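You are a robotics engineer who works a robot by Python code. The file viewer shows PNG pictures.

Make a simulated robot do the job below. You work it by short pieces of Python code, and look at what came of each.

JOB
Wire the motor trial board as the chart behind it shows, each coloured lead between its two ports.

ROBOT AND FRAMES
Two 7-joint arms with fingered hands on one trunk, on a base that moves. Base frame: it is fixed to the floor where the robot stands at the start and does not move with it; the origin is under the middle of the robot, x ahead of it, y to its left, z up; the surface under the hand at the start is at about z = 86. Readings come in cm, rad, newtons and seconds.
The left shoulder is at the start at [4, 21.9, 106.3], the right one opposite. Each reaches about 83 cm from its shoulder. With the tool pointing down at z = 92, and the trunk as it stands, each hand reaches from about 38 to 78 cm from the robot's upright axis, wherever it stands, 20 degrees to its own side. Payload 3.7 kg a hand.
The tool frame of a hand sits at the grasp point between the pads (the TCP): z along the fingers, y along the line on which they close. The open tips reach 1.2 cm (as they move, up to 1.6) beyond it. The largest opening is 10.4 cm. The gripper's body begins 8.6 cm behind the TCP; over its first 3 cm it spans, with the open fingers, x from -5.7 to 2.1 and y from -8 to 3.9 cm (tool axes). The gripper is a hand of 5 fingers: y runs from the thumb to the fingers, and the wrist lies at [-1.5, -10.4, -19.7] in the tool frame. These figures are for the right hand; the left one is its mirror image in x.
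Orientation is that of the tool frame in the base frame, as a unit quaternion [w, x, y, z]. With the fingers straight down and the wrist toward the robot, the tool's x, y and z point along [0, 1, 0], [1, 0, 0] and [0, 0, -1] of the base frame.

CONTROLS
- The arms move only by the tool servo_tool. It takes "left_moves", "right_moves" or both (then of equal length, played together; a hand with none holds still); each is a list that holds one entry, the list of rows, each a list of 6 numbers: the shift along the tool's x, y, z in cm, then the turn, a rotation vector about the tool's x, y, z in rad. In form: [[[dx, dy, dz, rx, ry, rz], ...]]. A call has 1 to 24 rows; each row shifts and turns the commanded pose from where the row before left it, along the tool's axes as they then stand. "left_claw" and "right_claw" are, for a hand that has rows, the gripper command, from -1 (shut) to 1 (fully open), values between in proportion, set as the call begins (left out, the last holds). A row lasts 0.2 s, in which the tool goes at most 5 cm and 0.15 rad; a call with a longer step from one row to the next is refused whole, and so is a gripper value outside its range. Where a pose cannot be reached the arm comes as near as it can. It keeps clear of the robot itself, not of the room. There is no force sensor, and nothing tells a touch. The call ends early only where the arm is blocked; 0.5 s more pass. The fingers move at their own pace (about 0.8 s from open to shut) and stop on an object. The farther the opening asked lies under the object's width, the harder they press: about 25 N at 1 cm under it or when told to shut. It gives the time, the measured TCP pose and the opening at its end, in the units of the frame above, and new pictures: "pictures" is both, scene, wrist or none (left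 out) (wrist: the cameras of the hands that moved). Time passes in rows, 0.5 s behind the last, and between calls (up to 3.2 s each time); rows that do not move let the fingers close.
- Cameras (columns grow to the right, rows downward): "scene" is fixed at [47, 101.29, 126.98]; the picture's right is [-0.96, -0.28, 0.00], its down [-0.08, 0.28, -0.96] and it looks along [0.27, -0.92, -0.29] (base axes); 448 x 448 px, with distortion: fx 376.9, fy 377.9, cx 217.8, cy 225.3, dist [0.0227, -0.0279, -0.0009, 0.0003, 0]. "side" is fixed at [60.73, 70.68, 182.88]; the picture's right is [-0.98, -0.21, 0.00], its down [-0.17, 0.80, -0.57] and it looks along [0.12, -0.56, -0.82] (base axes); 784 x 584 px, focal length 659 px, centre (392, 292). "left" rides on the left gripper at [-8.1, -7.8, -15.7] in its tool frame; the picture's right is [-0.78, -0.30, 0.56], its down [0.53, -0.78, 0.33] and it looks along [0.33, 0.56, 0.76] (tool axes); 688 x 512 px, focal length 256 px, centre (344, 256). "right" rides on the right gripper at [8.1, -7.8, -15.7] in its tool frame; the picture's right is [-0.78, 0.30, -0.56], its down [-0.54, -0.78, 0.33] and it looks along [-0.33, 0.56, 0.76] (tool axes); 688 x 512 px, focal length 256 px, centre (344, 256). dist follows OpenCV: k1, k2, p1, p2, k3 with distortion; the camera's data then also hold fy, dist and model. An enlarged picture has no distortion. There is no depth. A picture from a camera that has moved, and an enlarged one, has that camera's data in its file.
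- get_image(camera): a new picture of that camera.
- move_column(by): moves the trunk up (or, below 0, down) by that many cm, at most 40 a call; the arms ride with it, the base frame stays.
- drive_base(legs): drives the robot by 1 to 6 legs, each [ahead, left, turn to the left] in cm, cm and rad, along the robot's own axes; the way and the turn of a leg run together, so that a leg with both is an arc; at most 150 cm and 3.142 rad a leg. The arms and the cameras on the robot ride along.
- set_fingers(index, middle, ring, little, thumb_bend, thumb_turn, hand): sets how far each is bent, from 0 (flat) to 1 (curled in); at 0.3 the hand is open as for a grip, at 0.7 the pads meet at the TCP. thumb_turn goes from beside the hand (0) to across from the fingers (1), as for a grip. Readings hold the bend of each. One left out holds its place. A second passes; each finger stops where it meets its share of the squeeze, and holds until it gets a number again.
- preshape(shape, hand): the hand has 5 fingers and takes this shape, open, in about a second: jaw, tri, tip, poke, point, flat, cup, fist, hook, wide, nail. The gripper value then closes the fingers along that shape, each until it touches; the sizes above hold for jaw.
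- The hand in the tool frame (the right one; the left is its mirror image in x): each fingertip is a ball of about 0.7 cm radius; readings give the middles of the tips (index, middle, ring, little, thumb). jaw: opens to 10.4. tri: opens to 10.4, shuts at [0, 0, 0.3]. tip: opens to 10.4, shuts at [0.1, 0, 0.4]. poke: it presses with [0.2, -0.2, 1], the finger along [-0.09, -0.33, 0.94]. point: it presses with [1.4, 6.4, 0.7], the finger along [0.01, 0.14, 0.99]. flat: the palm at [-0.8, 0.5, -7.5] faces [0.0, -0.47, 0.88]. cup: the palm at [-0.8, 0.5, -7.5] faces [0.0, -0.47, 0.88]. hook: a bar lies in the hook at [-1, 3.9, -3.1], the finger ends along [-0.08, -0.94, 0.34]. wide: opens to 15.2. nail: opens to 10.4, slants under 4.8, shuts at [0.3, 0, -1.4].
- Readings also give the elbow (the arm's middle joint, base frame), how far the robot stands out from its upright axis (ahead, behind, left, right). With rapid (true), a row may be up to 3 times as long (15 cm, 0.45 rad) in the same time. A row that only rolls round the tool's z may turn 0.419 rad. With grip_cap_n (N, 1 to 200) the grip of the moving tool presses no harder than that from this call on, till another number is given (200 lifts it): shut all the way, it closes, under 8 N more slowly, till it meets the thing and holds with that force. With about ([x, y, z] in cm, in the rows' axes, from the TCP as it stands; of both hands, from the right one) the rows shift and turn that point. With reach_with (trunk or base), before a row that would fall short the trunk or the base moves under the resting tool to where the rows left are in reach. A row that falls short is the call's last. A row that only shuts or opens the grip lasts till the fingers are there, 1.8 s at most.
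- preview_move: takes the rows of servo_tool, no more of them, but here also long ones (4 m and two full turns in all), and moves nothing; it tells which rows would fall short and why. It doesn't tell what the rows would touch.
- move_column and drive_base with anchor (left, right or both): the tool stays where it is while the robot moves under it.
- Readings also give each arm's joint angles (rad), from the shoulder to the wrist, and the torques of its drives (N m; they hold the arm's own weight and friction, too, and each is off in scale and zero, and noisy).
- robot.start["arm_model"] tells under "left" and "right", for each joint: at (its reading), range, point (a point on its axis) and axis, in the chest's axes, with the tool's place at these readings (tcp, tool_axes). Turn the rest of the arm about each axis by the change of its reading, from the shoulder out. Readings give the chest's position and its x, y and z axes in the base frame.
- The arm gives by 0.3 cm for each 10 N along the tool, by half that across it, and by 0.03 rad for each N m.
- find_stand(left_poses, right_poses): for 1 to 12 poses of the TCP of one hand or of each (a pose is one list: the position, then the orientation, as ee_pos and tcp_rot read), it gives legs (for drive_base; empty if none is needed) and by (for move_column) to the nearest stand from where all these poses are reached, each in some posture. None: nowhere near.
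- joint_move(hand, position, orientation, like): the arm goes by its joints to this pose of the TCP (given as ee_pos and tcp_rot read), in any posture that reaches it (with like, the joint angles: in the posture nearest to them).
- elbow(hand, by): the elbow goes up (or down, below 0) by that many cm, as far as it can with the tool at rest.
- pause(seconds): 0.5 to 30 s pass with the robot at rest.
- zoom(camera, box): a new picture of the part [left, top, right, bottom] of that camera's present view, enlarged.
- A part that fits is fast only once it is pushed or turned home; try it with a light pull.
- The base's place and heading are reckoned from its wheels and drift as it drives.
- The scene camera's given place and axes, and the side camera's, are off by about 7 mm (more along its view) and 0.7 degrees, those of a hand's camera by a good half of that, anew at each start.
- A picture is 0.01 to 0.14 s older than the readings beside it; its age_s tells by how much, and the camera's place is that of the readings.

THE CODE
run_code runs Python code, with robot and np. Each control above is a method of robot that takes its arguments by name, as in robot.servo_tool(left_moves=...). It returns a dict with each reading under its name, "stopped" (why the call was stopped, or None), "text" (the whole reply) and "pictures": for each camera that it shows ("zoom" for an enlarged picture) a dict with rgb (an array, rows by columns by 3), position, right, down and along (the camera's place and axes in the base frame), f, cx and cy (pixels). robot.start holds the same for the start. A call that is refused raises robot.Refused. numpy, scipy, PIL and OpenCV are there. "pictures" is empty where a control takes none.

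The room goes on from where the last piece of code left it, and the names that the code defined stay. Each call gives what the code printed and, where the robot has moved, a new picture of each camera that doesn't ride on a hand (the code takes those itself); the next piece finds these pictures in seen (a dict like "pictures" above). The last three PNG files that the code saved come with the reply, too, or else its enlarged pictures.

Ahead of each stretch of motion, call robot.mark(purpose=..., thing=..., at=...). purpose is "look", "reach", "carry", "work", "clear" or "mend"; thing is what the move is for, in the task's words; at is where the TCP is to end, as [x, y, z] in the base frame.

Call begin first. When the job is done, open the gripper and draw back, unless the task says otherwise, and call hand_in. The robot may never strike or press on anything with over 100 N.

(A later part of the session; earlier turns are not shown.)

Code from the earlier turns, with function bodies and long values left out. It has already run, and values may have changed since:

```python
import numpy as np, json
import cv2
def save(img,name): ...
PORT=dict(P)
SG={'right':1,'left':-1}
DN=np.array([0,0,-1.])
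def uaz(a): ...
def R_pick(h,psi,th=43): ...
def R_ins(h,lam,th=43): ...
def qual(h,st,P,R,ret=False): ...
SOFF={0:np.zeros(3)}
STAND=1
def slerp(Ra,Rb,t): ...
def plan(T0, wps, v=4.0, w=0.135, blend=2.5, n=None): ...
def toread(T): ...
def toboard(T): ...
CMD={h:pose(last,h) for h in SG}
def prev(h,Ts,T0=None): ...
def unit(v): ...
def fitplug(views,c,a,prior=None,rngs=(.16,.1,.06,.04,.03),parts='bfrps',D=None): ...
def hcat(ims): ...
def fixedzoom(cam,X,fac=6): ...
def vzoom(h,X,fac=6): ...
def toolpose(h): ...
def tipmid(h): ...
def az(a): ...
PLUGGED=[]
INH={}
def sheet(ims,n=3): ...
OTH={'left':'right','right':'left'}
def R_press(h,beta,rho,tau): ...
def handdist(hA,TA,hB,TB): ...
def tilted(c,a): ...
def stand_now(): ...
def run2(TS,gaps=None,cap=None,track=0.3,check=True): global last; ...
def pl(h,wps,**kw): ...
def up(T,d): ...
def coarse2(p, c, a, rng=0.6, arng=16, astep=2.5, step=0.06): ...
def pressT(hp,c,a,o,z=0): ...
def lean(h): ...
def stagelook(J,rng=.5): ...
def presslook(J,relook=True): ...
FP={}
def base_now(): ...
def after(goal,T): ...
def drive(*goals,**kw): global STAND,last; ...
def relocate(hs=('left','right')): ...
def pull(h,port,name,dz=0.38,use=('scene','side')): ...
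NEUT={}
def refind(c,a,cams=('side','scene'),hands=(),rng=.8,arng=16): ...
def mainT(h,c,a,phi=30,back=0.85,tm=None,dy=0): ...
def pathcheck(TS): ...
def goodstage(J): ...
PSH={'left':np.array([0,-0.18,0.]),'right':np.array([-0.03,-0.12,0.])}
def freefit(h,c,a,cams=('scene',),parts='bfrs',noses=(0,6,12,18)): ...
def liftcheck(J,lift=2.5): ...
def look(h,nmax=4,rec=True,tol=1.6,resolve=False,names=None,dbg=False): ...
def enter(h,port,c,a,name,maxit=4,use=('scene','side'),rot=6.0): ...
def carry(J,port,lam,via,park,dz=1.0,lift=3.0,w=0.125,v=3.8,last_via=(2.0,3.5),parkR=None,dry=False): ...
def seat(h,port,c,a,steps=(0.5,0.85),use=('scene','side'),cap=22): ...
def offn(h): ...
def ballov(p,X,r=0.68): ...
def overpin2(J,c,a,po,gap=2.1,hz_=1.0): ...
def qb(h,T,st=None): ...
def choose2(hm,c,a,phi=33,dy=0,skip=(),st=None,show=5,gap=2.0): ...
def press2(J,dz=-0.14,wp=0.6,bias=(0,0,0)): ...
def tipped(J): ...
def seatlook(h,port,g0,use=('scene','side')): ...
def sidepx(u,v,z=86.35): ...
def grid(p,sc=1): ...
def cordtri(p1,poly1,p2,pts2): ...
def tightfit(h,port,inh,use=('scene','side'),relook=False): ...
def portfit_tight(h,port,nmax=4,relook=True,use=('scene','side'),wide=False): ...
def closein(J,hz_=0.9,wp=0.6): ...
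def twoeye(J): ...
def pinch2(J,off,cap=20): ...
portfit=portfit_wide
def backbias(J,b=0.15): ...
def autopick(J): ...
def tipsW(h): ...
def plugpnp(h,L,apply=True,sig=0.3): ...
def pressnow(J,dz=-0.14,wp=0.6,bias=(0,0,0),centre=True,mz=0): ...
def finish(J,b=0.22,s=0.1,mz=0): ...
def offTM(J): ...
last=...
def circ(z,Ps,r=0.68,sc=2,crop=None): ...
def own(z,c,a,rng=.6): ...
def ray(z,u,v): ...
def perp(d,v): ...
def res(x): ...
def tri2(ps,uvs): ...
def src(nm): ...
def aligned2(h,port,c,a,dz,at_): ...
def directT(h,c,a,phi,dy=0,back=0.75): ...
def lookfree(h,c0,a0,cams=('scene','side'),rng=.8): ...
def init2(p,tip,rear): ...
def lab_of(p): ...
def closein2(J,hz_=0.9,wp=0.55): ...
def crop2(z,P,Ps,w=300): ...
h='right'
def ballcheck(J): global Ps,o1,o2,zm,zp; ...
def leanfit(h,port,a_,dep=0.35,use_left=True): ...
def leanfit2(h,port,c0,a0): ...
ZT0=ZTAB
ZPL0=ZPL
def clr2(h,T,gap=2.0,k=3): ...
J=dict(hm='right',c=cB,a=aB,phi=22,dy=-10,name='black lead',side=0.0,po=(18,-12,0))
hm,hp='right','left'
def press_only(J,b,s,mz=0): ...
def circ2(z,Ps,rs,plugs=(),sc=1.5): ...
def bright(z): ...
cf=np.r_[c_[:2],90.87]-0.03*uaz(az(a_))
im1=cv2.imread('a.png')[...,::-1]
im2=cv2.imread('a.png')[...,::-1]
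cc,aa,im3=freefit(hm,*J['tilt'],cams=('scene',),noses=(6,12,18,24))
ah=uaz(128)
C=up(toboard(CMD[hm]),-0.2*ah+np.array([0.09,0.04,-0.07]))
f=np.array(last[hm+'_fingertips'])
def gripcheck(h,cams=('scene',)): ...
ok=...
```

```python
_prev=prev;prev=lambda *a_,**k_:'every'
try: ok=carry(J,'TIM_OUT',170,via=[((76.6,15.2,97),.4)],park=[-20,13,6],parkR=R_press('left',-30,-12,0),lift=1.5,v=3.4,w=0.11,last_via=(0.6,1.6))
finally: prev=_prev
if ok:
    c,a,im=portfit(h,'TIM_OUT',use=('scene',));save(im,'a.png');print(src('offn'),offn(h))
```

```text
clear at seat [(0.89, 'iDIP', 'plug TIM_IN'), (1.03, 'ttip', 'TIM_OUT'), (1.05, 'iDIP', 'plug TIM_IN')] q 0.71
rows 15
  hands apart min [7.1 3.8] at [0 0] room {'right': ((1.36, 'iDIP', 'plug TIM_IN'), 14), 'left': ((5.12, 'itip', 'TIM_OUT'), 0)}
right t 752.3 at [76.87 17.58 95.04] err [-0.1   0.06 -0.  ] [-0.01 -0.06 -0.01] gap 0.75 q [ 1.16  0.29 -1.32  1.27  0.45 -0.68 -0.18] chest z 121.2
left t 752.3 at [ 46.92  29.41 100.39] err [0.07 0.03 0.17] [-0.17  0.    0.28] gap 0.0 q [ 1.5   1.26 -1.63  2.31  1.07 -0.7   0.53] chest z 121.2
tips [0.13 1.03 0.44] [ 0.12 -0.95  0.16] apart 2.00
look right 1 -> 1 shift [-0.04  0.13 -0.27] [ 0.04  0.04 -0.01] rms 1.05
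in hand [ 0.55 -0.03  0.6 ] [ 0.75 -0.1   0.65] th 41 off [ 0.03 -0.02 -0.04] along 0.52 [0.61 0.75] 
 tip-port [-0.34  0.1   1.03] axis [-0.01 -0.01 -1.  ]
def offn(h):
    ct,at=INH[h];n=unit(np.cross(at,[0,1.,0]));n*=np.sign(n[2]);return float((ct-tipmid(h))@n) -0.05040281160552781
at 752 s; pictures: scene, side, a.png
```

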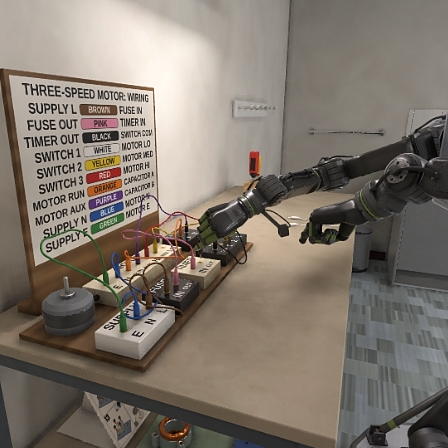

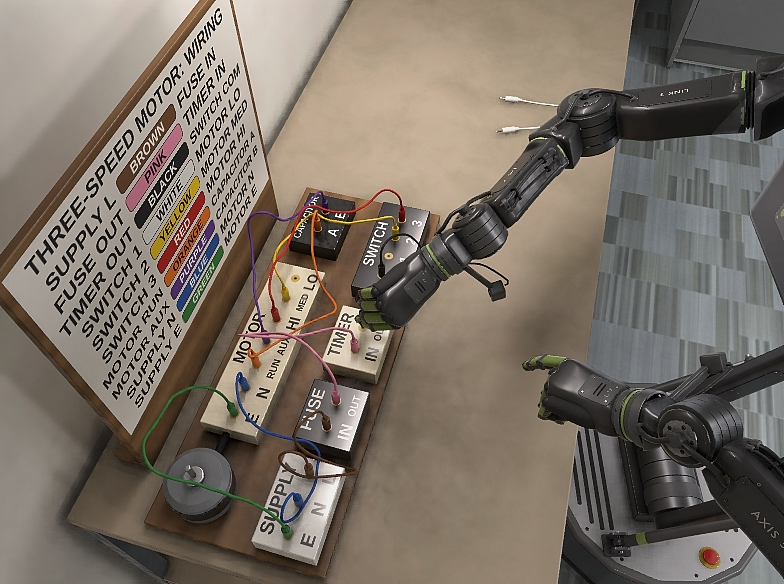

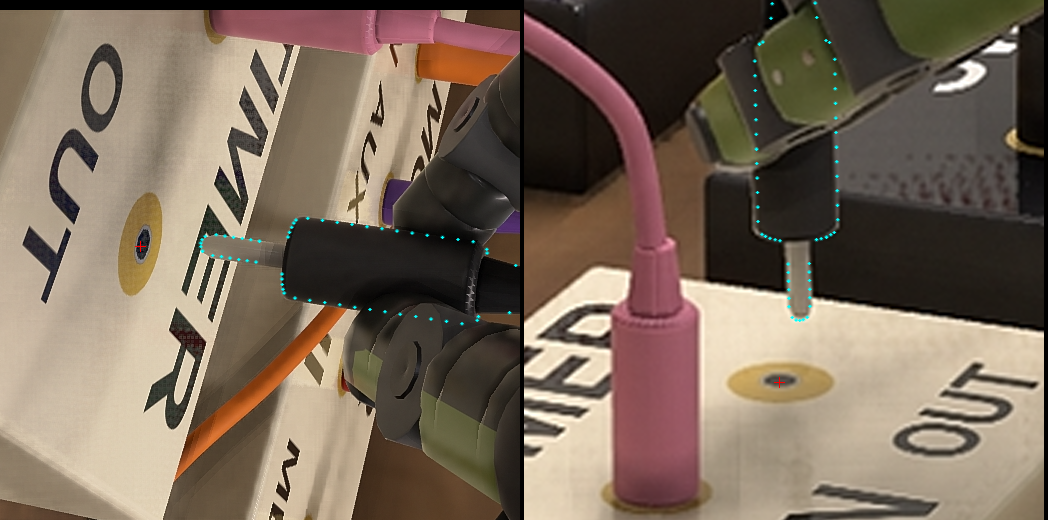

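```python
def plugin2(h,port,c,a,name,use=('scene',),rot=8):
    ok,c,a,ims=enter(h,port,c,a,name,use=use,rot=rot);gap=9
    if ok and (abs(offn(h))>0.3 or a[2]>-0.985): print('grip has shifted',offn(h),a);ok=False
    if ok:
        gap,c,a,im2=seat(h,port,c,a,use=use);ims+=im2
        if gap<0.07 and last[h+'_finger_gap']>0.25:
            gap,im=pull(h,port,name,use=use);ims.append(im)
    if ims: save(sheet(ims[-3:] if gap>=0.1 else ims[-2:],1),'a.png')
    print('entered',ok,'gap %.2f'%gap,PLUGGED);return gap<0.1,c,a
ok,c,a=plugin2(h,'TIM_OUT',c,a,'black lead')
```

```text
right t 753.6 at [77.4  17.36 94.29] err [ 0.12 -0.08  0.08] [-0.11 -0.03 -0.05] gap 0.75 q [ 1.16  0.28 -1.32  1.24  0.45 -0.65 -0.19] chest z 121.2
look right 0 -> 1 shift [-0.01  0.14 -0.18] [ 0.03  0.03 -0.01] rms 0.73
in hand [ 0.58 -0.07  0.51] [ 0.75 -0.09  0.66] th 41 off [ 0.09 -0.07 -0.11] along 0.49 [0.61 0.7 ] 
 tip-port [ 0.2  -0.12  0.14] axis [-0.   -0.01 -1.  ]
right t 754.1 at [77.17 17.58 94.2 ] err [ 0.06  0.04 -0.07] [-0.01 -0.15 -0.01] gap 0.75 q [ 1.15  0.28 -1.32  1.25  0.45 -0.66 -0.19] chest z 121.2
look right 0 -> 1 shift [ 0.02  0.07 -0.14] [ 0.02  0.02 -0.01] rms 0.54
in hand [ 0.64 -0.09  0.54] [ 0.75 -0.09  0.66] th 41 off [ 0.1  -0.07 -0.13] along 0.55 [0.66 0.72] 
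 tip-port [-0.03 -0.01  0.16] axis [-0.   -0.01 -1.  ]
right t 755.5 at [77.2  17.61 93.81] err [0.06 0.07 0.15] [-0.06 -0.15  0.1 ] gap 0.75 q [ 1.14  0.28 -1.32  1.23  0.44 -0.64 -0.19] chest z 121.2
look right 0 -> 1 shift [ 0.    0.08 -0.2 ] [ 0.02  0.02 -0.01] rms 0.77
in hand [ 0.56 -0.06  0.5 ] [ 0.75 -0.09  0.65] th 41 off [ 0.12 -0.01 -0.13] along 0.50 [0.62 0.8 ] 
 tip-port [ 0.02  0.01 -0.32] axis [-0.02 -0.01 -1.  ]
right t 756.6 at [76.93 17.41 92.81] err [-0.11  0.04  0.73] [ 0.22 -0.59  0.22] gap 0.72 q [ 1.13  0.28 -1.34  1.22  0.4  -0.61 -0.15] chest z 121.41
look right 0 -> 1 shift [ 0.01  0.1  -0.18] [ 0.03  0.02 -0.01] rms 0.68
  gap 0.39 top leans [-1.8  0.3] [0.73 0.66] off [-0.08  0.05 -0.  ] along 0.37 read-cmd [-0.11  0.04  0.73] fgap 0.72 | others [(np.float64(0.39), np.float64(0.73)), (np.float64(-0.09), np.float64(0.5)), (np.float64(0.13), np.float64(0.48)), (np.float64(0.39), np.float64(0.73)), (np.float64(0.39), np.float64(0.7)), (np.float64(0.47), np.float64(0.59)), (np.float64(0.77), np.float64(0.34))]
right t 757.3 at [77.02 17.48 92.32] err [-0.12  0.19  1.09] [ 0.37 -0.71  0.42] gap 0.73 q [ 1.12  0.27 -1.34  1.2   0.39 -0.59 -0.15] chest z 121.39
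look right 0 -> 0 shift [0.06 0.11 0.01] [0. 0. 0.] rms 0.00
  gap 0.24 top leans [1.7 0.9] [0.82 0.48] off [-0.08  0.04  0.  ] along 0.24 read-cmd [-0.12  0.19  1.09] fgap 0.73 | others [(np.float64(0.24), np.float64(0.82)), (np.float64(0.03), np.float64(0.43)), (np.float64(0.18), np.float64(0.66)), (np.float64(0.26), np.float64(0.8)), (np.float64(0.38), np.float64(0.48)), (np.float64(0.57), np.float64(0.32)), (np.float64(0.78), np.float64(0.16))]
  force [-11.31  -5.51  19.62]
entered True gap 0.24 ['CAP_B', 'M_AUX', 'M_RUN', 'CAP_A', 'SUP_E', 'M_E', 'SW_2', 'M_MED', 'SUP_N', 'M_N', 'FUSE_IN', 'SUP_L', 'SW_3', 'M_HI', 'TIM_IN', 'FUSE_OUT', 'SW_COM']
at 757 s; pictures: scene, side, a.png
```

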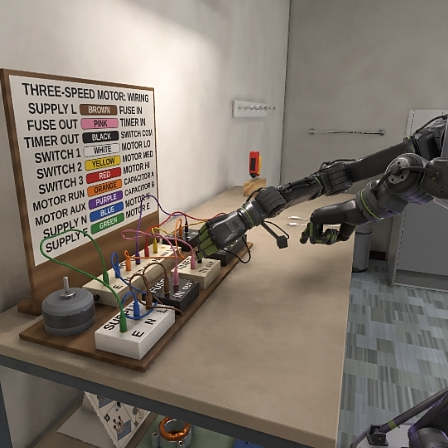

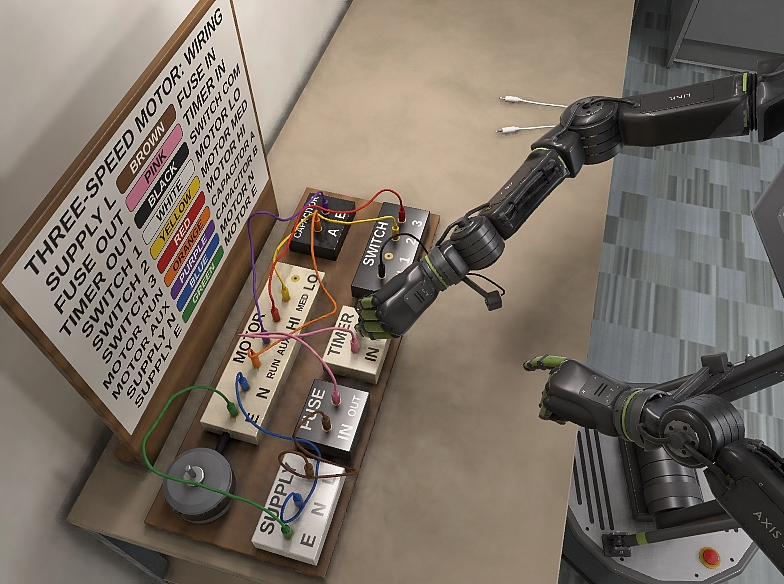

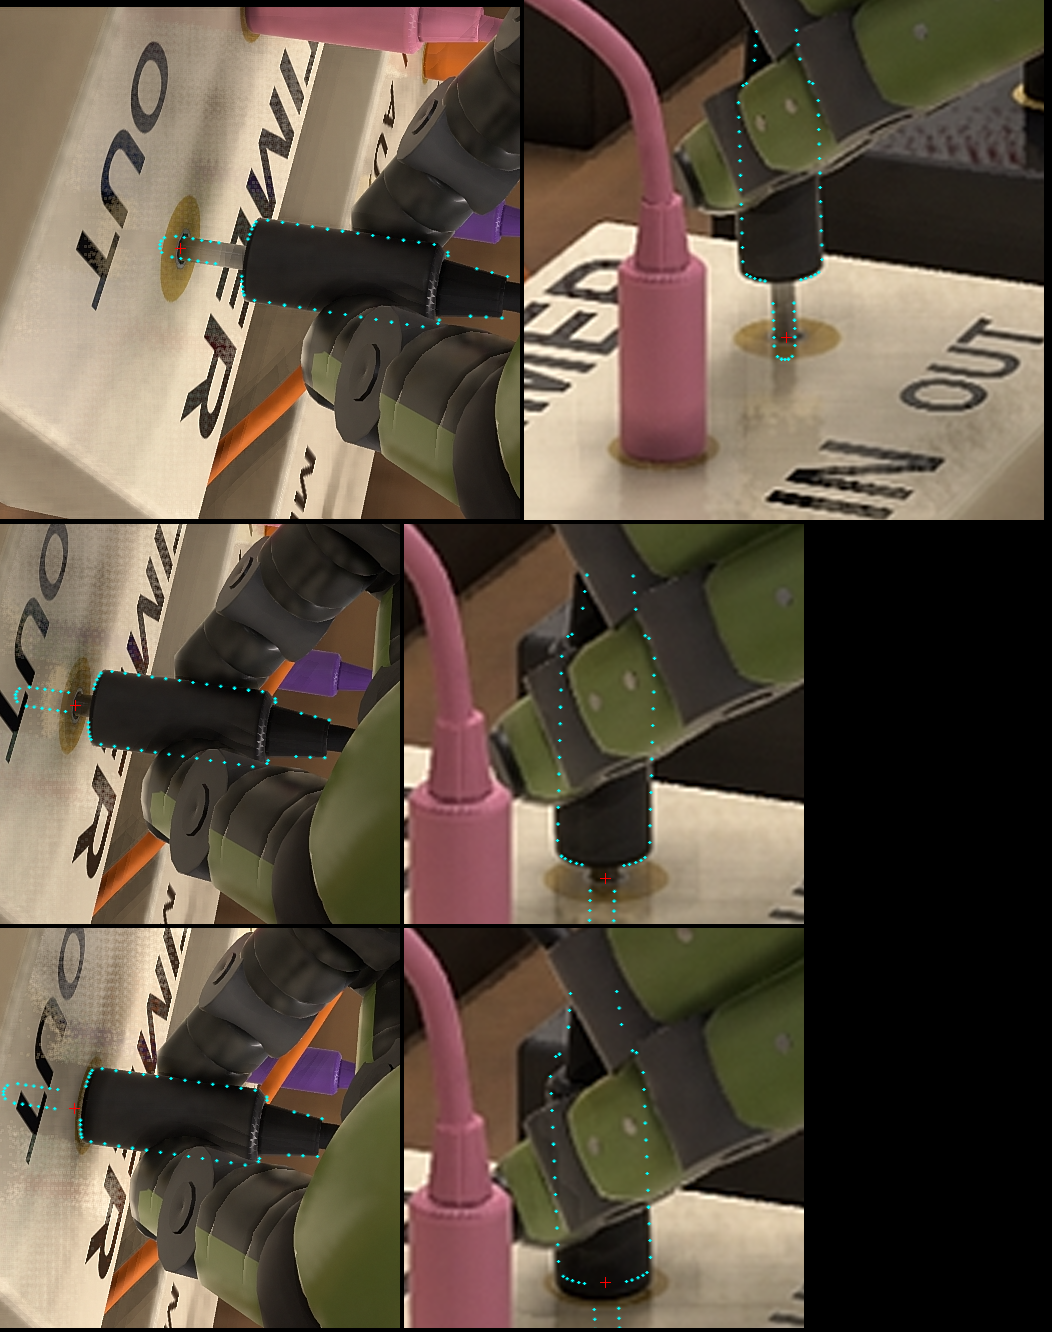

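```python
_psh=PSH['right'].copy();PSH['right']=np.array([0.01,0.1,-0.18])
gap,im=pull(h,'TIM_OUT','black lead',use=('scene',));save(im,'a.png');print(gap,PLUGGED);PSH['right']=_psh
```

```text
right t 758.3 at [76.94 17.37 92.63] err [-0.02 -0.04 -0.22] [-0.3   0.13  0.12] gap 0.72 q [ 1.13  0.28 -1.34  1.23  0.41 -0.63 -0.16] chest z 121.34
look right 0 -> 0 shift [ 0.01  0.1  -0.18] [0. 0. 0.] rms 0.00
  gap 0.03 top leans [-0.3 -2. ] [0.7  0.73] off [-0.08  0.04  0.  ] along 0.39 read-cmd [-0.02 -0.04 -0.22] fgap 0.72 | others [(np.float64(0.03), np.float64(0.7)), (np.float64(0.03), np.float64(0.7)), (np.float64(0.09), np.float64(0.68)), (np.float64(0.2), np.float64(0.36)), (np.float64(0.35), np.float64(0.32)), (np.float64(0.52), np.float64(0.27)), (np.float64(0.81), np.float64(0.2))]
0.025390407161395956 ['CAP_B', 'M_AUX', 'M_RUN', 'CAP_A', 'SUP_E', 'M_E', 'SW_2', 'M_MED', 'SUP_N', 'M_N', 'FUSE_IN', 'SUP_L', 'SW_3', 'M_HI', 'TIM_IN', 'FUSE_OUT', 'SW_COM', 'TIM_OUT']
at 758 s; pictures: scene, side, a.png
```

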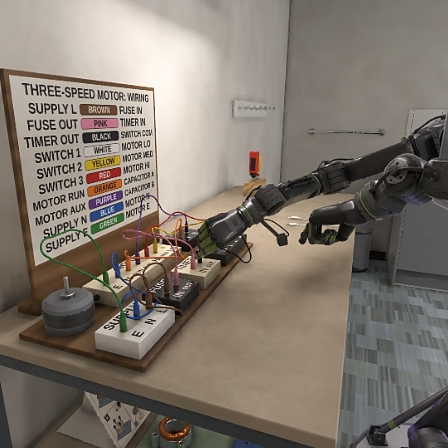

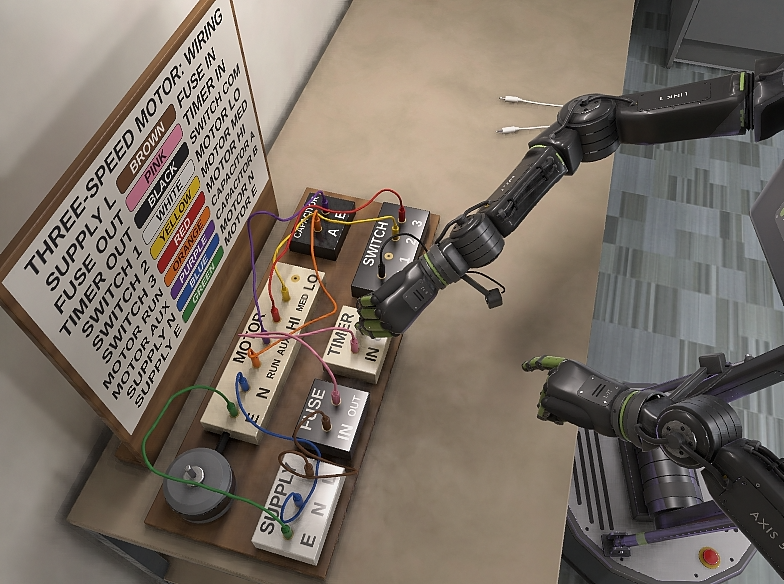

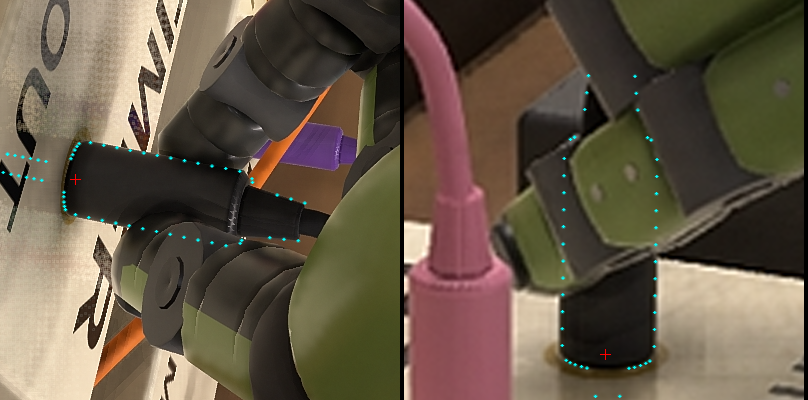

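```python
DARK=False;MZ=-0.03
(cA,aA),(cW,aW)=FP['white'];print(cA,az(aA),cW,az(aW));aW=uaz(az(aW))
INHs=dict(INH)
rows=[]
for y in(4.5,-3,-10,-18):
    for hd in(-55,-45,-35,-25,-15,-5,5,15):
        st=(9.4+0.067*(y-4.5),y,hd,15)
        m=max((round(float(qual('right',st,*mainT('right',cW,aW,phi,dy=dy))),2),phi,dy) for phi in(25,33) for dy in(0,10))
        m0=round(float(qual('right',st,*mainT('right',cW,aW,28,dy=0))),2)
        p=max((round(float(qual('left',st,*pressT('left',cW,aW,(b,-12,0)))),2),b) for b in(-60,-75,-90,-105))
        s=max((round(float(qual('right',st,PORT['SW_1']+[0,0,2.2],R_ins('right',l,42))),2),l) for l in(165,180))
        sl=round(float(qual('left',st,PORT['M_LO']+[0,0,2.2],R_ins('left',195,42))),2)
        print(y,hd,'main',m,m0,'press',p,'SW_1 right',s,'M_LO left',sl)
```

```text
[ 59.71 -49.31  86.35] 3.290481504756991 [ 59.31 -39.4   86.32] 23.472475773630023
4.5 -55 main (0.28, 33, 10) 0.22 press (1.01, -75) SW_1 right (-1.0, 180) M_LO left 1.03
4.5 -45 main (0.6, 33, 10) 0.53 press (0.96, -75) SW_1 right (-1.0, 180) M_LO left 1.03
4.5 -35 main (0.88, 33, 10) 0.8 press (0.7, -75) SW_1 right (-1.0, 180) M_LO left 0.88
4.5 -25 main (1.08, 25, 10) 0.97 press (0.41, -60) SW_1 right (0.04, 165) M_LO left 0.67
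4.5 -15 main (0.9, 25, 10) 0.87 press (0.11, -60) SW_1 right (0.38, 180) M_LO left 0.35
4.5 -5 main (0.75, 25, 10) 0.72 press (-1.0, -60) SW_1 right (0.68, 180) M_LO left -1.0
4.5 5 main (0.63, 33, 10) 0.6 press (-1.0, -60) SW_1 right (0.96, 180) M_LO left -1.0
4.5 15 main (0.56, 33, 10) 0.51 press (-1.0, -60) SW_1 right (0.98, 180) M_LO left -1.0
-3 -55 main (0.29, 33, 10) 0.2 press (0.99, -90) SW_1 right (-1.0, 180) M_LO left 1.02
-3 -45 main (0.55, 33, 10) 0.46 press (1.0, -90) SW_1 right (-1.0, 180) M_LO left 0.98
-3 -35 main (0.8, 33, 10) 0.71 press (0.95, -75) SW_1 right (-1.0, 180) M_LO left 0.86
-3 -25 main (0.95, 25, 10) 0.83 press (0.68, -75) SW_1 right (-1.0, 180) M_LO left 0.67
-3 -15 main (0.8, 25, 10) 0.75 press (0.42, -60) SW_1 right (0.14, 180) M_LO left 0.37
-3 -5 main (0.65, 25, 10) 0.63 press (0.16, -60) SW_1 right (0.47, 180) M_LO left -1.0
-3 5 main (0.52, 25, 10) 0.5 press (-1.0, -60) SW_1 right (0.76, 180) M_LO left -1.0
-3 15 main (0.42, 25, 10) 0.4 press (-1.0, -60) SW_1 right (1.03, 180) M_LO left -1.0
-10 -55 main (0.23, 33, 10) 0.13 press (1.07, -105) SW_1 right (-1.0, 180) M_LO left 0.93
-10 -45 main (0.46, 33, 10) 0.36 press (1.0, -90) SW_1 right (-1.0, 180) M_LO left 0.88
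-10 -35 main (0.69, 33, 10) 0.59 press (0.98, -90) SW_1 right (-1.0, 180) M_LO left 0.77
-10 -25 main (0.88, 33, 10) 0.7 press (0.9, -75) SW_1 right (-1.0, 180) M_LO left 0.59
-10 -15 main (0.75, 25, 10) 0.62 press (0.66, -60) SW_1 right (-1.0, 180) M_LO left 0.28
-10 -5 main (0.61, 25, 10) 0.55 press (0.41, -60) SW_1 right (0.23, 180) M_LO left -1.0
-10 5 main (0.49, 25, 0) 0.47 press (0.16, -60) SW_1 right (0.55, 180) M_LO left -1.0
-10 15 main (0.37, 25, 0) 0.35 press (-1.0, -60) SW_1 right (0.83, 180) M_LO left -1.0
-18 -55 main (0.12, 33, 10) 0.0 press (0.99, -105) SW_1 right (-1.0, 180) M_LO left 0.69
-18 -45 main (0.32, 33, 10) 0.21 press (1.03, -105) SW_1 right (-1.0, 180) M_LO left 0.67
-18 -35 main (0.53, 33, 10) 0.42 press (1.03, -90) SW_1 right (-1.0, 180) M_LO left 0.57
-18 -25 main (0.74, 33, 10) 0.57 press (0.97, -75) SW_1 right (-1.0, 180) M_LO left 0.38
-18 -15 main (0.66, 33, 10) 0.5 press (0.9, -60) SW_1 right (-1.0, 180) M_LO left -0.14
-18 -5 main (0.58, 33, 10) 0.44 press (0.66, -60) SW_1 right (-1.0, 180) M_LO left -1.0
-18 5 main (0.48, 25, 10) 0.46 press (0.42, -60) SW_1 right (0.23, 180) M_LO left -1.0
-18 15 main (0.39, 25, 0) 0.37 press (0.17, -60) SW_1 right (0.56, 180) M_LO left -1.0
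at 758 s; pictures: none, as the robot has not moved
```

```python
c2g,a2g=np.array([63,-15,86.35]),uaz(-125)
for hd in(-25,-22,-19,-16):
    for col in(15,10,5):
        st=(9.5,4.6,hd,col)
        print(hd,col,'main %.2f'%qual('right',st,*mainT('right',cW,aW,30)),'press',[round(float(qual('left',st,*pressT('left',cW,aW,(b,-12,0)))),2) for b in(-60,-75,-90)],
          'SW_1',[round(float(qual('right',st,PORT['SW_1']+[0,0,2.2],R_ins('right',l,44))),2) for l in(160,170,180)],
          'pick2 %.2f'%qual('left',st,*mainT('left',c2g,a2g,30)),'press2',[round(float(qual('right',st,*pressT('right',c2g,a2g,(b,-12,0)))),2) for b in(-15,-30,-45)],
          'M_LO',[round(float(qual('left',st,PORT['M_LO']+[0,0,2.2],R_ins('left',l,44))),2) for l in(185,195,205)])
save(hcat([robot.get_image(camera=k)['pictures'][k]['rgb'] for k in ('left','right')]),'a.png')
```

```text
-25 15 main 1.00 press [0.41, 0.39, -1.0] SW_1 [0.02, 0.02, -1.0] pick2 1.02 press2 [0.75, 0.57, 0.41] M_LO [0.56, 0.65, 0.69]
-25 10 main 0.95 press [0.44, 0.45, 0.1] SW_1 [0.07, 0.08, 0.02] pick2 0.98 press2 [0.67, 0.56, 0.41] M_LO [0.65, 0.73, 0.77]
-25 5 main 0.89 press [0.47, 0.48, 0.26] SW_1 [0.1, 0.11, 0.07] pick2 0.93 press2 [0.61, 0.57, 0.39] M_LO [0.69, 0.77, 0.81]
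-22 15 main 0.96 press [0.32, 0.29, -1.0] SW_1 [0.13, 0.14, 0.06] pick2 0.94 press2 [0.71, 0.59, 0.44] M_LO [0.47, 0.57, 0.61]
-22 10 main 0.89 press [0.36, 0.35, -1.0] SW_1 [0.17, 0.19, 0.16] pick2 0.98 press2 [0.62, 0.55, 0.42] M_LO [0.57, 0.65, 0.69]
-22 5 main 0.84 press [0.39, 0.39, 0.06] SW_1 [0.19, 0.21, 0.19] pick2 0.98 press2 [0.56, 0.55, 0.44] M_LO [0.61, 0.7, 0.73]
-19 15 main 0.92 press [0.23, 0.13, -1.0] SW_1 [0.23, 0.25, 0.23] pick2 0.87 press2 [0.67, 0.56, 0.43] M_LO [0.37, 0.48, 0.52]
-19 10 main 0.84 press [0.28, 0.25, -1.0] SW_1 [0.26, 0.29, 0.28] pick2 0.90 press2 [0.58, 0.53, 0.46] M_LO [0.47, 0.57, 0.61]
-19 5 main 0.78 press [0.31, 0.29, -1.0] SW_1 [0.28, 0.31, 0.3] pick2 0.92 press2 [0.51, 0.52, 0.45] M_LO [0.52, 0.62, 0.65]
-16 15 main 0.87 press [0.14, -1.0, -1.0] SW_1 [0.32, 0.34, 0.34] pick2 0.79 press2 [0.62, 0.54, 0.42] M_LO [0.23, 0.37, 0.41]
-16 10 main 0.79 press [0.19, 0.14, -1.0] SW_1 [0.35, 0.38, 0.38] pick2 0.82 press2 [0.53, 0.51, 0.43] M_LO [0.36, 0.47, 0.51]
-16 5 main 0.73 press [0.22, 0.19, -1.0] SW_1 [0.36, 0.4, 0.4] pick2 0.84 press2 [0.47, 0.49, 0.45] M_LO [0.42, 0.52, 0.56]
at 758 s; pictures: a.png
```

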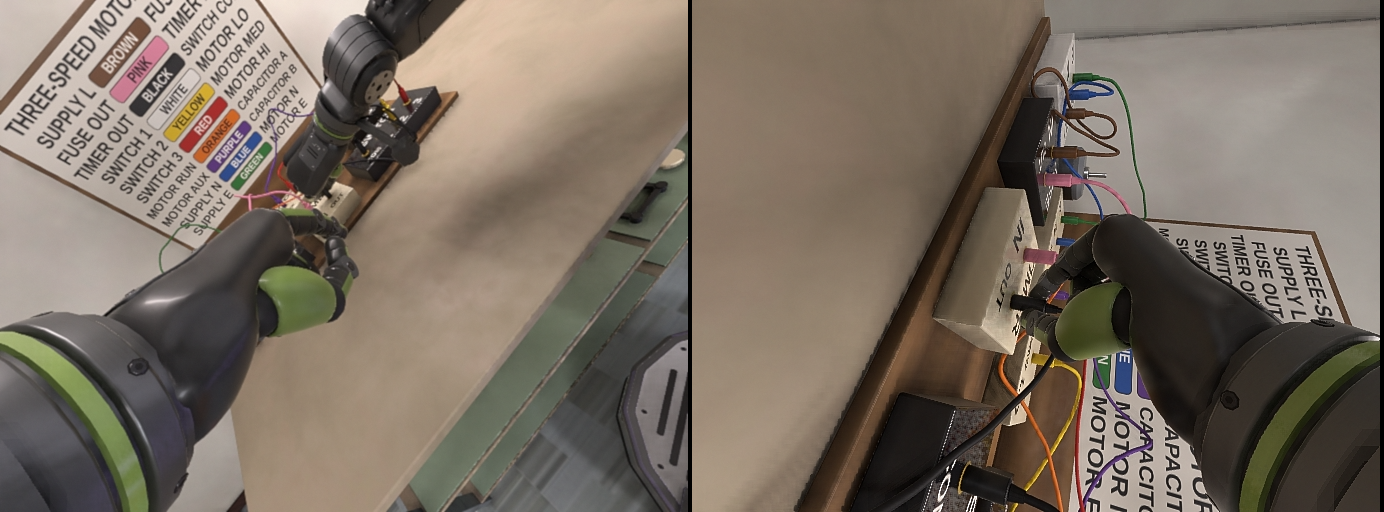

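```python
WST=(9.3,4.4,-19.5);N=NEUT[h];l=lean(h);Rg=R_pick('right',23.5+31,30)
W=[up(N,l*4.0+[0,0,.6]),up(N,l*8.0+[0,0,2.5]),(np.array([63.5,14,101.]),slerp(N[1],Rg,.25)),(np.array([62,6,102.]),slerp(N[1],Rg,.5))]
TS={h:[toread(N)]+plan(toread(N),[toread(w) for w in W],v=3.6,blend=1.2)};d,e=pathcheck(TS);print(len(TS[h]))
robot.mark(purpose='clear',thing='black lead',at=W[-1][0].tolist())
ok=run2(TS,gaps={h:1.7},cap=20)
save(robot.zoom(camera='side',box=[290,170,550,364])['pictures']['zoom']['rgb'],'a.png')
save(robot.zoom(camera='scene',box=[130,180,290,340])['pictures']['zoom']['rgb'],'b.png')
```

```text
hands apart min [8.5 9.2] at [4 5] room {'right': ((-0.01, 'itip', 'plug TIM_OUT'), 0)}
13
right t 761.4 at [ 62.17   6.7  102.33] err [ 0.16 -0.18  0.18] [ 0.1  -0.19  0.  ] gap 1.59 q [ 0.76  0.44 -0.85  2.14  0.05 -1.57  0.77] chest z 121.29
at 761 s; pictures: scene, side, a.png, b.png
```

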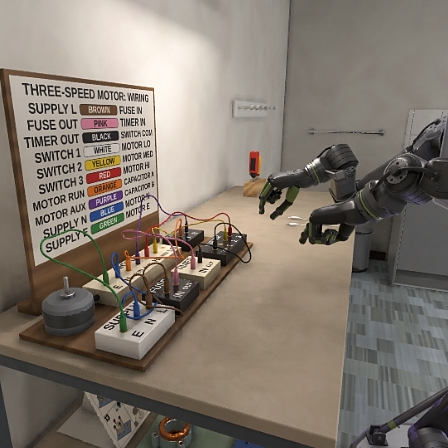

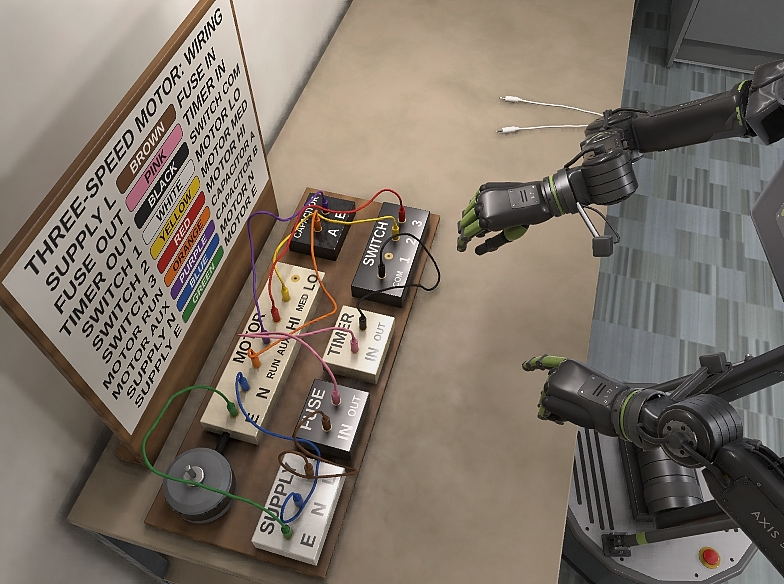

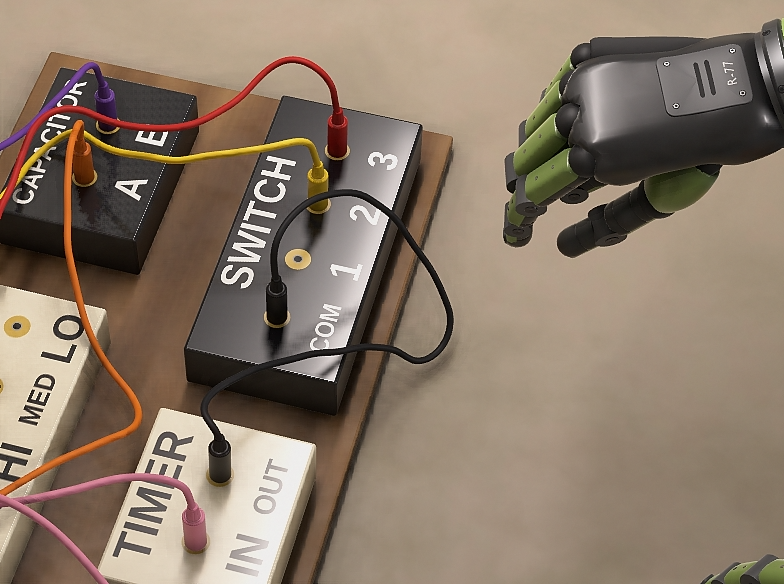

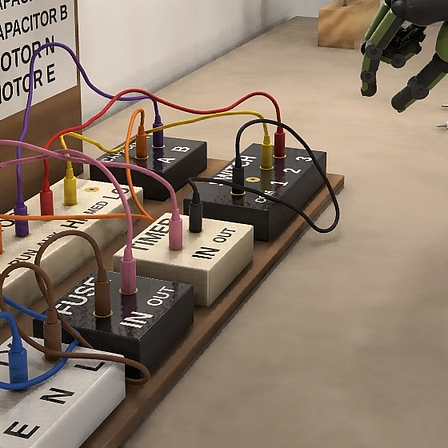

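```python
robot.mark(purpose='reach',thing='white lead',at=after(WST,toboard(CMD['right']))[0].tolist())
ok=drive(WST);print(relocate(),base_now(),stand_now());print(toboard(CMD['right'])[0],toboard(CMD['left'])[0])
cw_,aw_,im=refind(cW,aW,cams=('side','scene'),hands=('right',),rng=.6,arng=10);save(im,'a.png')
for b in(-60,-66,-72,-80):
    Tp=pressT('left',cW,aW,(b,-12,0));print(b,round(float(qb('left',Tp)),2),round(float(qb('left',up(Tp,2))),2),handdist('right',mainT('right',cW,aW,30),'left',Tp))
```

```text
legs [[ 0.57  0.19 -0.54]]
t 763.4 stopped None [9.65, 4.71, -0.343]
too few rings 2
False (np.float64(9.567308773924557), np.float64(4.0896292480339556), np.float64(-19.857218558339305)) (np.float64(10.01), np.float64(4.74), -19.76674744004716, np.float64(14.989999999999995))
[ 55.91 -21.63 102.1 ] [ 54.87   5.56 100.25]
look right 1 -> 1 shift [-0.04  0.34 -0.04] [0.08 0.12 0.32] rms 1.16
plug [ 59.62 -39.2   86.41] 22.1 -0.03 [0.8  0.41 0.48]
-60 0.29 0.31 (np.float64(0.896069512347526), np.float64(1.336523141681677))
-66 0.3 0.32 (np.float64(2.637015870811042), np.float64(1.696402099982852))
-72 0.28 0.31 (np.float64(4.390965641369832), np.float64(2.0044028832103473))
-80 0.14 0.23 (np.float64(6.603467457853382), np.float64(1.9710416465058105))
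at 763 s; pictures: scene, side, a.png
```

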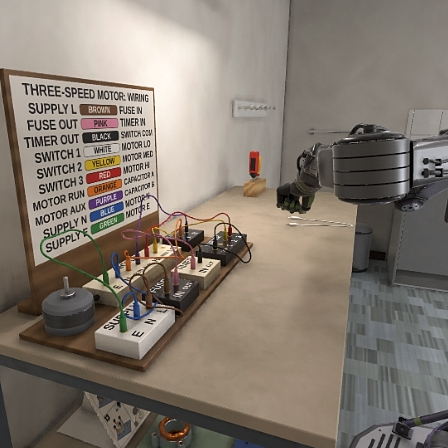

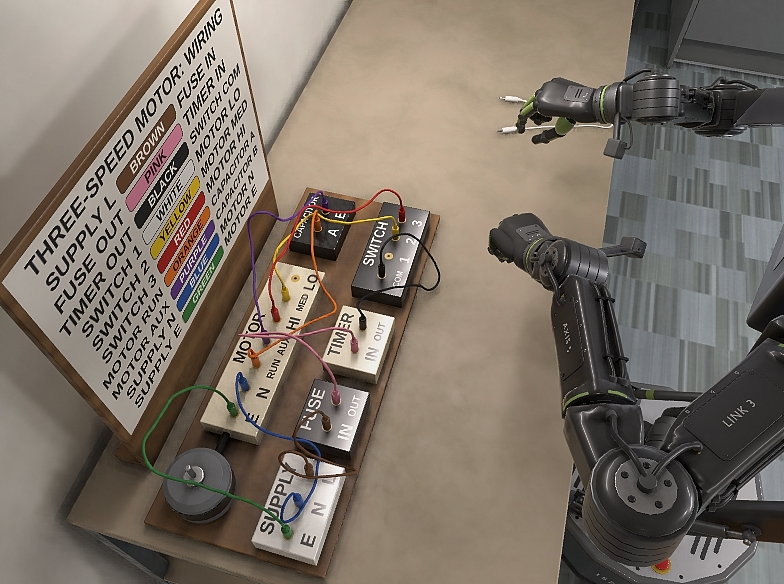

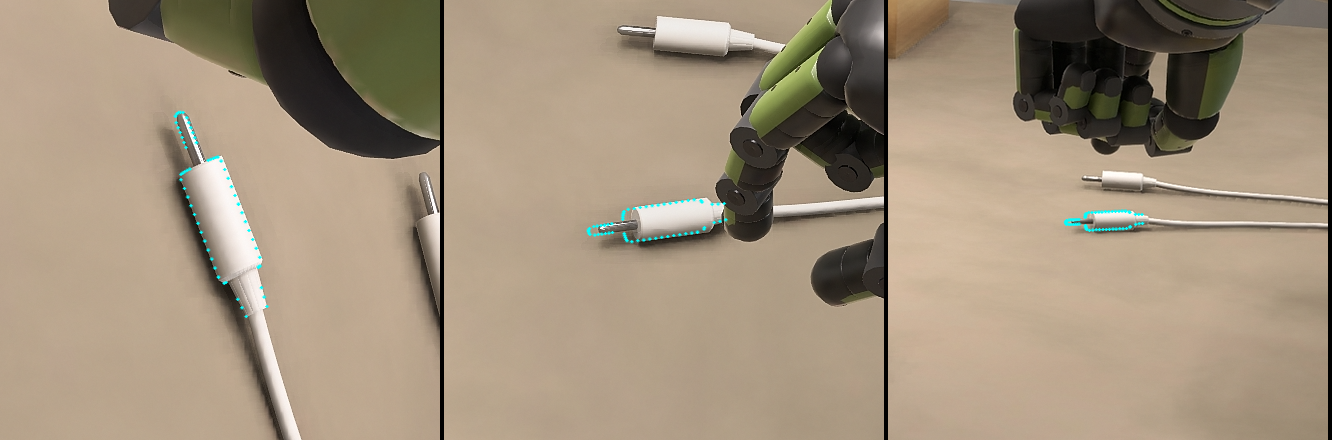

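```python
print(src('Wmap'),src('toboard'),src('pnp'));print(PSH,SOFF[STAND])
L=[(PORT[n]+[0,0,1.35],DN.astype(float)) for n in('SW_3','SW_2','CAP_A','CAP_B','M_MED','M_HI','TIM_IN','FUSE_OUT')]
ims=[]
for k in('right','left'):
    look(k,2,rec=False);s1,i1=plugpnp(k,L,apply=False);s2,i2=plugpnp(k,[(cA,uaz(az(aA))),(cW,aW)],apply=False);ims+=i1+i2
save(sheet(ims,5),'a.png');save(hcat([robot.get_image(camera=k)['pictures'][k]['rgb'] for k in ('left','right')]),'b.png')
```

```text
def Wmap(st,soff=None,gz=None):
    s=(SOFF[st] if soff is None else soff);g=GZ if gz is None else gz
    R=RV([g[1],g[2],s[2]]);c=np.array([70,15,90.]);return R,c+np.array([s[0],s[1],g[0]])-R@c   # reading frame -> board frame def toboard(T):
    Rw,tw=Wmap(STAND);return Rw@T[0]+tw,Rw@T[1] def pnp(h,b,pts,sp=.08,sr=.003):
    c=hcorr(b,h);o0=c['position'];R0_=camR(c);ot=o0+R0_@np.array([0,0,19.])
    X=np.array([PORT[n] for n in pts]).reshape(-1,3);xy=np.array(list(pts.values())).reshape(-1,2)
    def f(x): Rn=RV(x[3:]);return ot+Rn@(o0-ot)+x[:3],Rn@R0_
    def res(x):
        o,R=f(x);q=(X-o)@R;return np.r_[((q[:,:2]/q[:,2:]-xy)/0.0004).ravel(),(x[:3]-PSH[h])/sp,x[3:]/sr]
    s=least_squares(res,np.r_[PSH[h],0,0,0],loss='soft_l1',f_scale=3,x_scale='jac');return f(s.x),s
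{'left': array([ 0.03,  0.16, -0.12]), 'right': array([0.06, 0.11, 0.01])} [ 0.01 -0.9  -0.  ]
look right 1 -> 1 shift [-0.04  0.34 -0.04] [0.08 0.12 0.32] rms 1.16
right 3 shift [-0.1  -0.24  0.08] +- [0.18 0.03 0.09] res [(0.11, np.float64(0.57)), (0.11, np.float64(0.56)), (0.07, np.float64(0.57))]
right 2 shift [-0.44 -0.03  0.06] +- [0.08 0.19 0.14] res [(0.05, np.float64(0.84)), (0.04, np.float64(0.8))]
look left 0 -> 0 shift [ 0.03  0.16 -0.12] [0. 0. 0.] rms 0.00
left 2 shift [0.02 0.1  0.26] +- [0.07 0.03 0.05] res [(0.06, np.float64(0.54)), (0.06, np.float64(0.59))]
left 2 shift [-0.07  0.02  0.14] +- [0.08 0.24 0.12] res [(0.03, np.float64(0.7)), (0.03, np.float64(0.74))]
at 763 s; pictures: a.png, b.png
```

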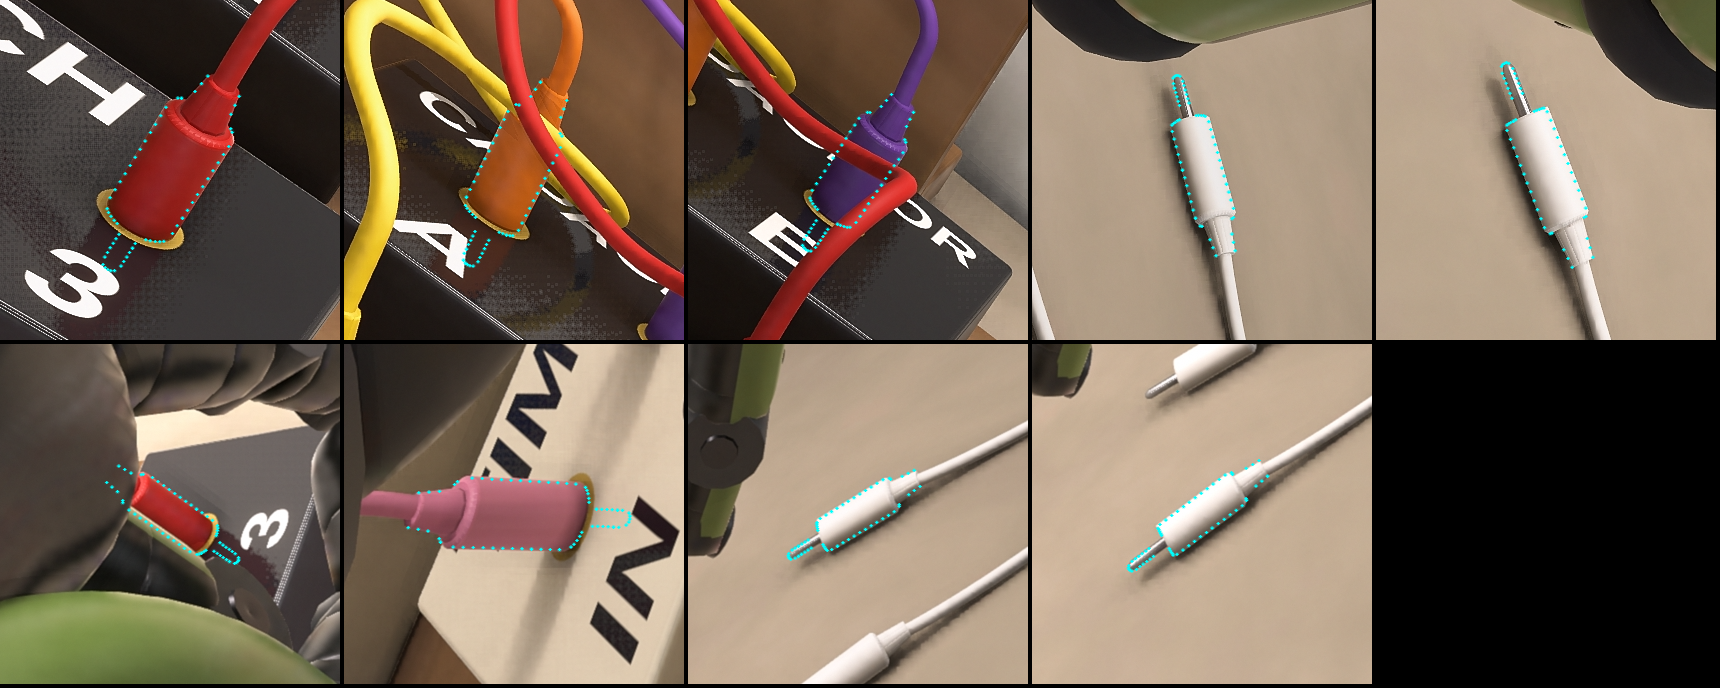

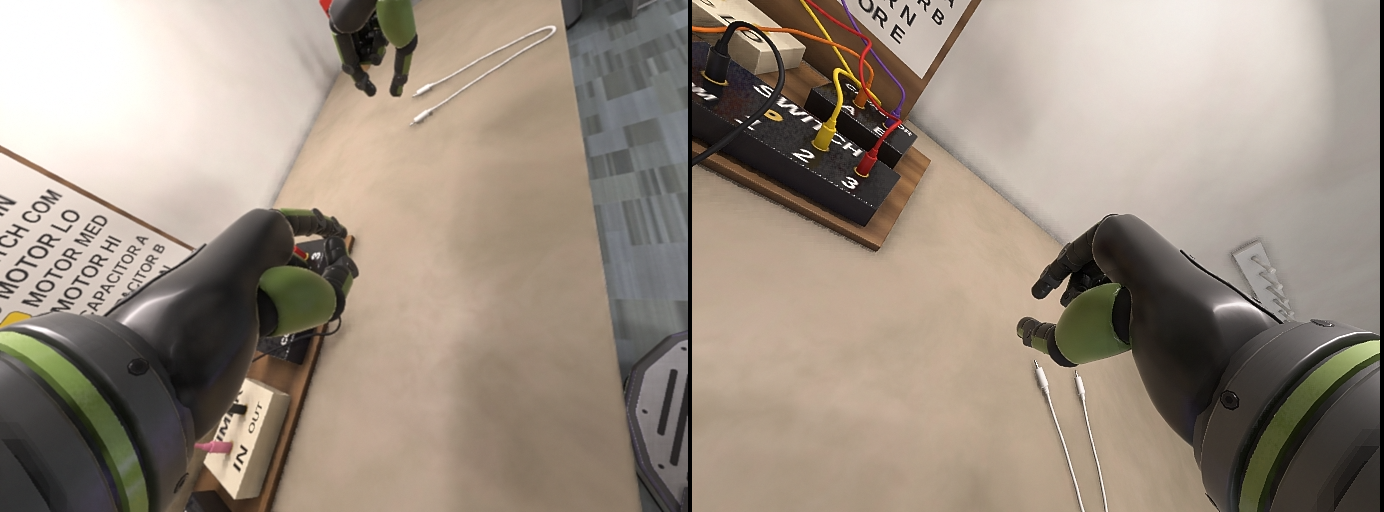

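```python
PSH['right']=np.array([-0.1,0.12,0.0]);PSH['left']=np.array([0.0,0.2,-0.06])
J=dict(hm='right',c=np.r_[cW[:2],86.35],a=uaz(23),phi=31,dy=0,name='white lead',side=0.0,po=(-73,-12,0));hm,hp='right','left'
Tm=mainT(hm,J['c'],J['a'],31);Tp=pressT(hp,J['c'],J['a'],J['po'])
W={hm:[up(Tm,6),up(Tm,1.8)],hp:[up(Tp,-Tp[1][:,1]*[1,1,0]*5+[0,0,7]),up(Tp,1.6)]}
nA=len(pl(hm,W[hm]));nB=max(len(pl(hp,W[hp])),nA);TS={hm:pl(hm,W[hm],n=nA),hp:[CMD[hp]]*2+pl(hp,W[hp],n=nB)};d,e=pathcheck(TS);print(nA,nB)
if d[0]>1.5 and d[1]>0.8:
    robot.mark(purpose='reach',thing='white lead',at=Tm[0].tolist())
    ok=run2(TS,gaps={hm:2.0},cap=20)
    if ok: stagelook(J,.7);print(goodstage(J),last['right_elbow'],last['left_elbow'])
```

```text
hands apart min [4.8 2. ] at [13 13] room {'right': ((3.46, 'iDIP', 'table'), 10), 'left': ((3.26, 'mDIP', 'table'), 13)}
11 12
right t 767.4 at [ 58.65 -39.    89.33] err [-0.13 -0.06  0.11] [ 0.03 -0.13  0.26] gap 1.78 q [ 0.47  0.42 -0.34  1.67  0.12 -1.27  1.36] chest z 121.18
left t 767.4 at [ 61.23 -31.51  87.14] err [-0.02 -0.13 -0.13] [-0.   -0.22  0.29] gap 0.0 q [ 1.27 -0.09 -1.63  0.79  1.38 -0.48 -0.01] chest z 121.18
look left 0 -> 0 shift [ 0.    0.2  -0.06] [0. 0. 0.] rms 0.00
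look right 0 -> 0 shift [-0.1   0.12  0.  ] [0. 0. 0.] rms 0.00
right [ 59.52 -39.67  86.35] 22.8 [0.56]
left [ 59.33 -39.36  86.35] 23.3 [0.61]
True [16.18, -33.57, 96.01] [47.08, 9.25, 111.9]
at 767 s; pictures: scene, side, a.png
```

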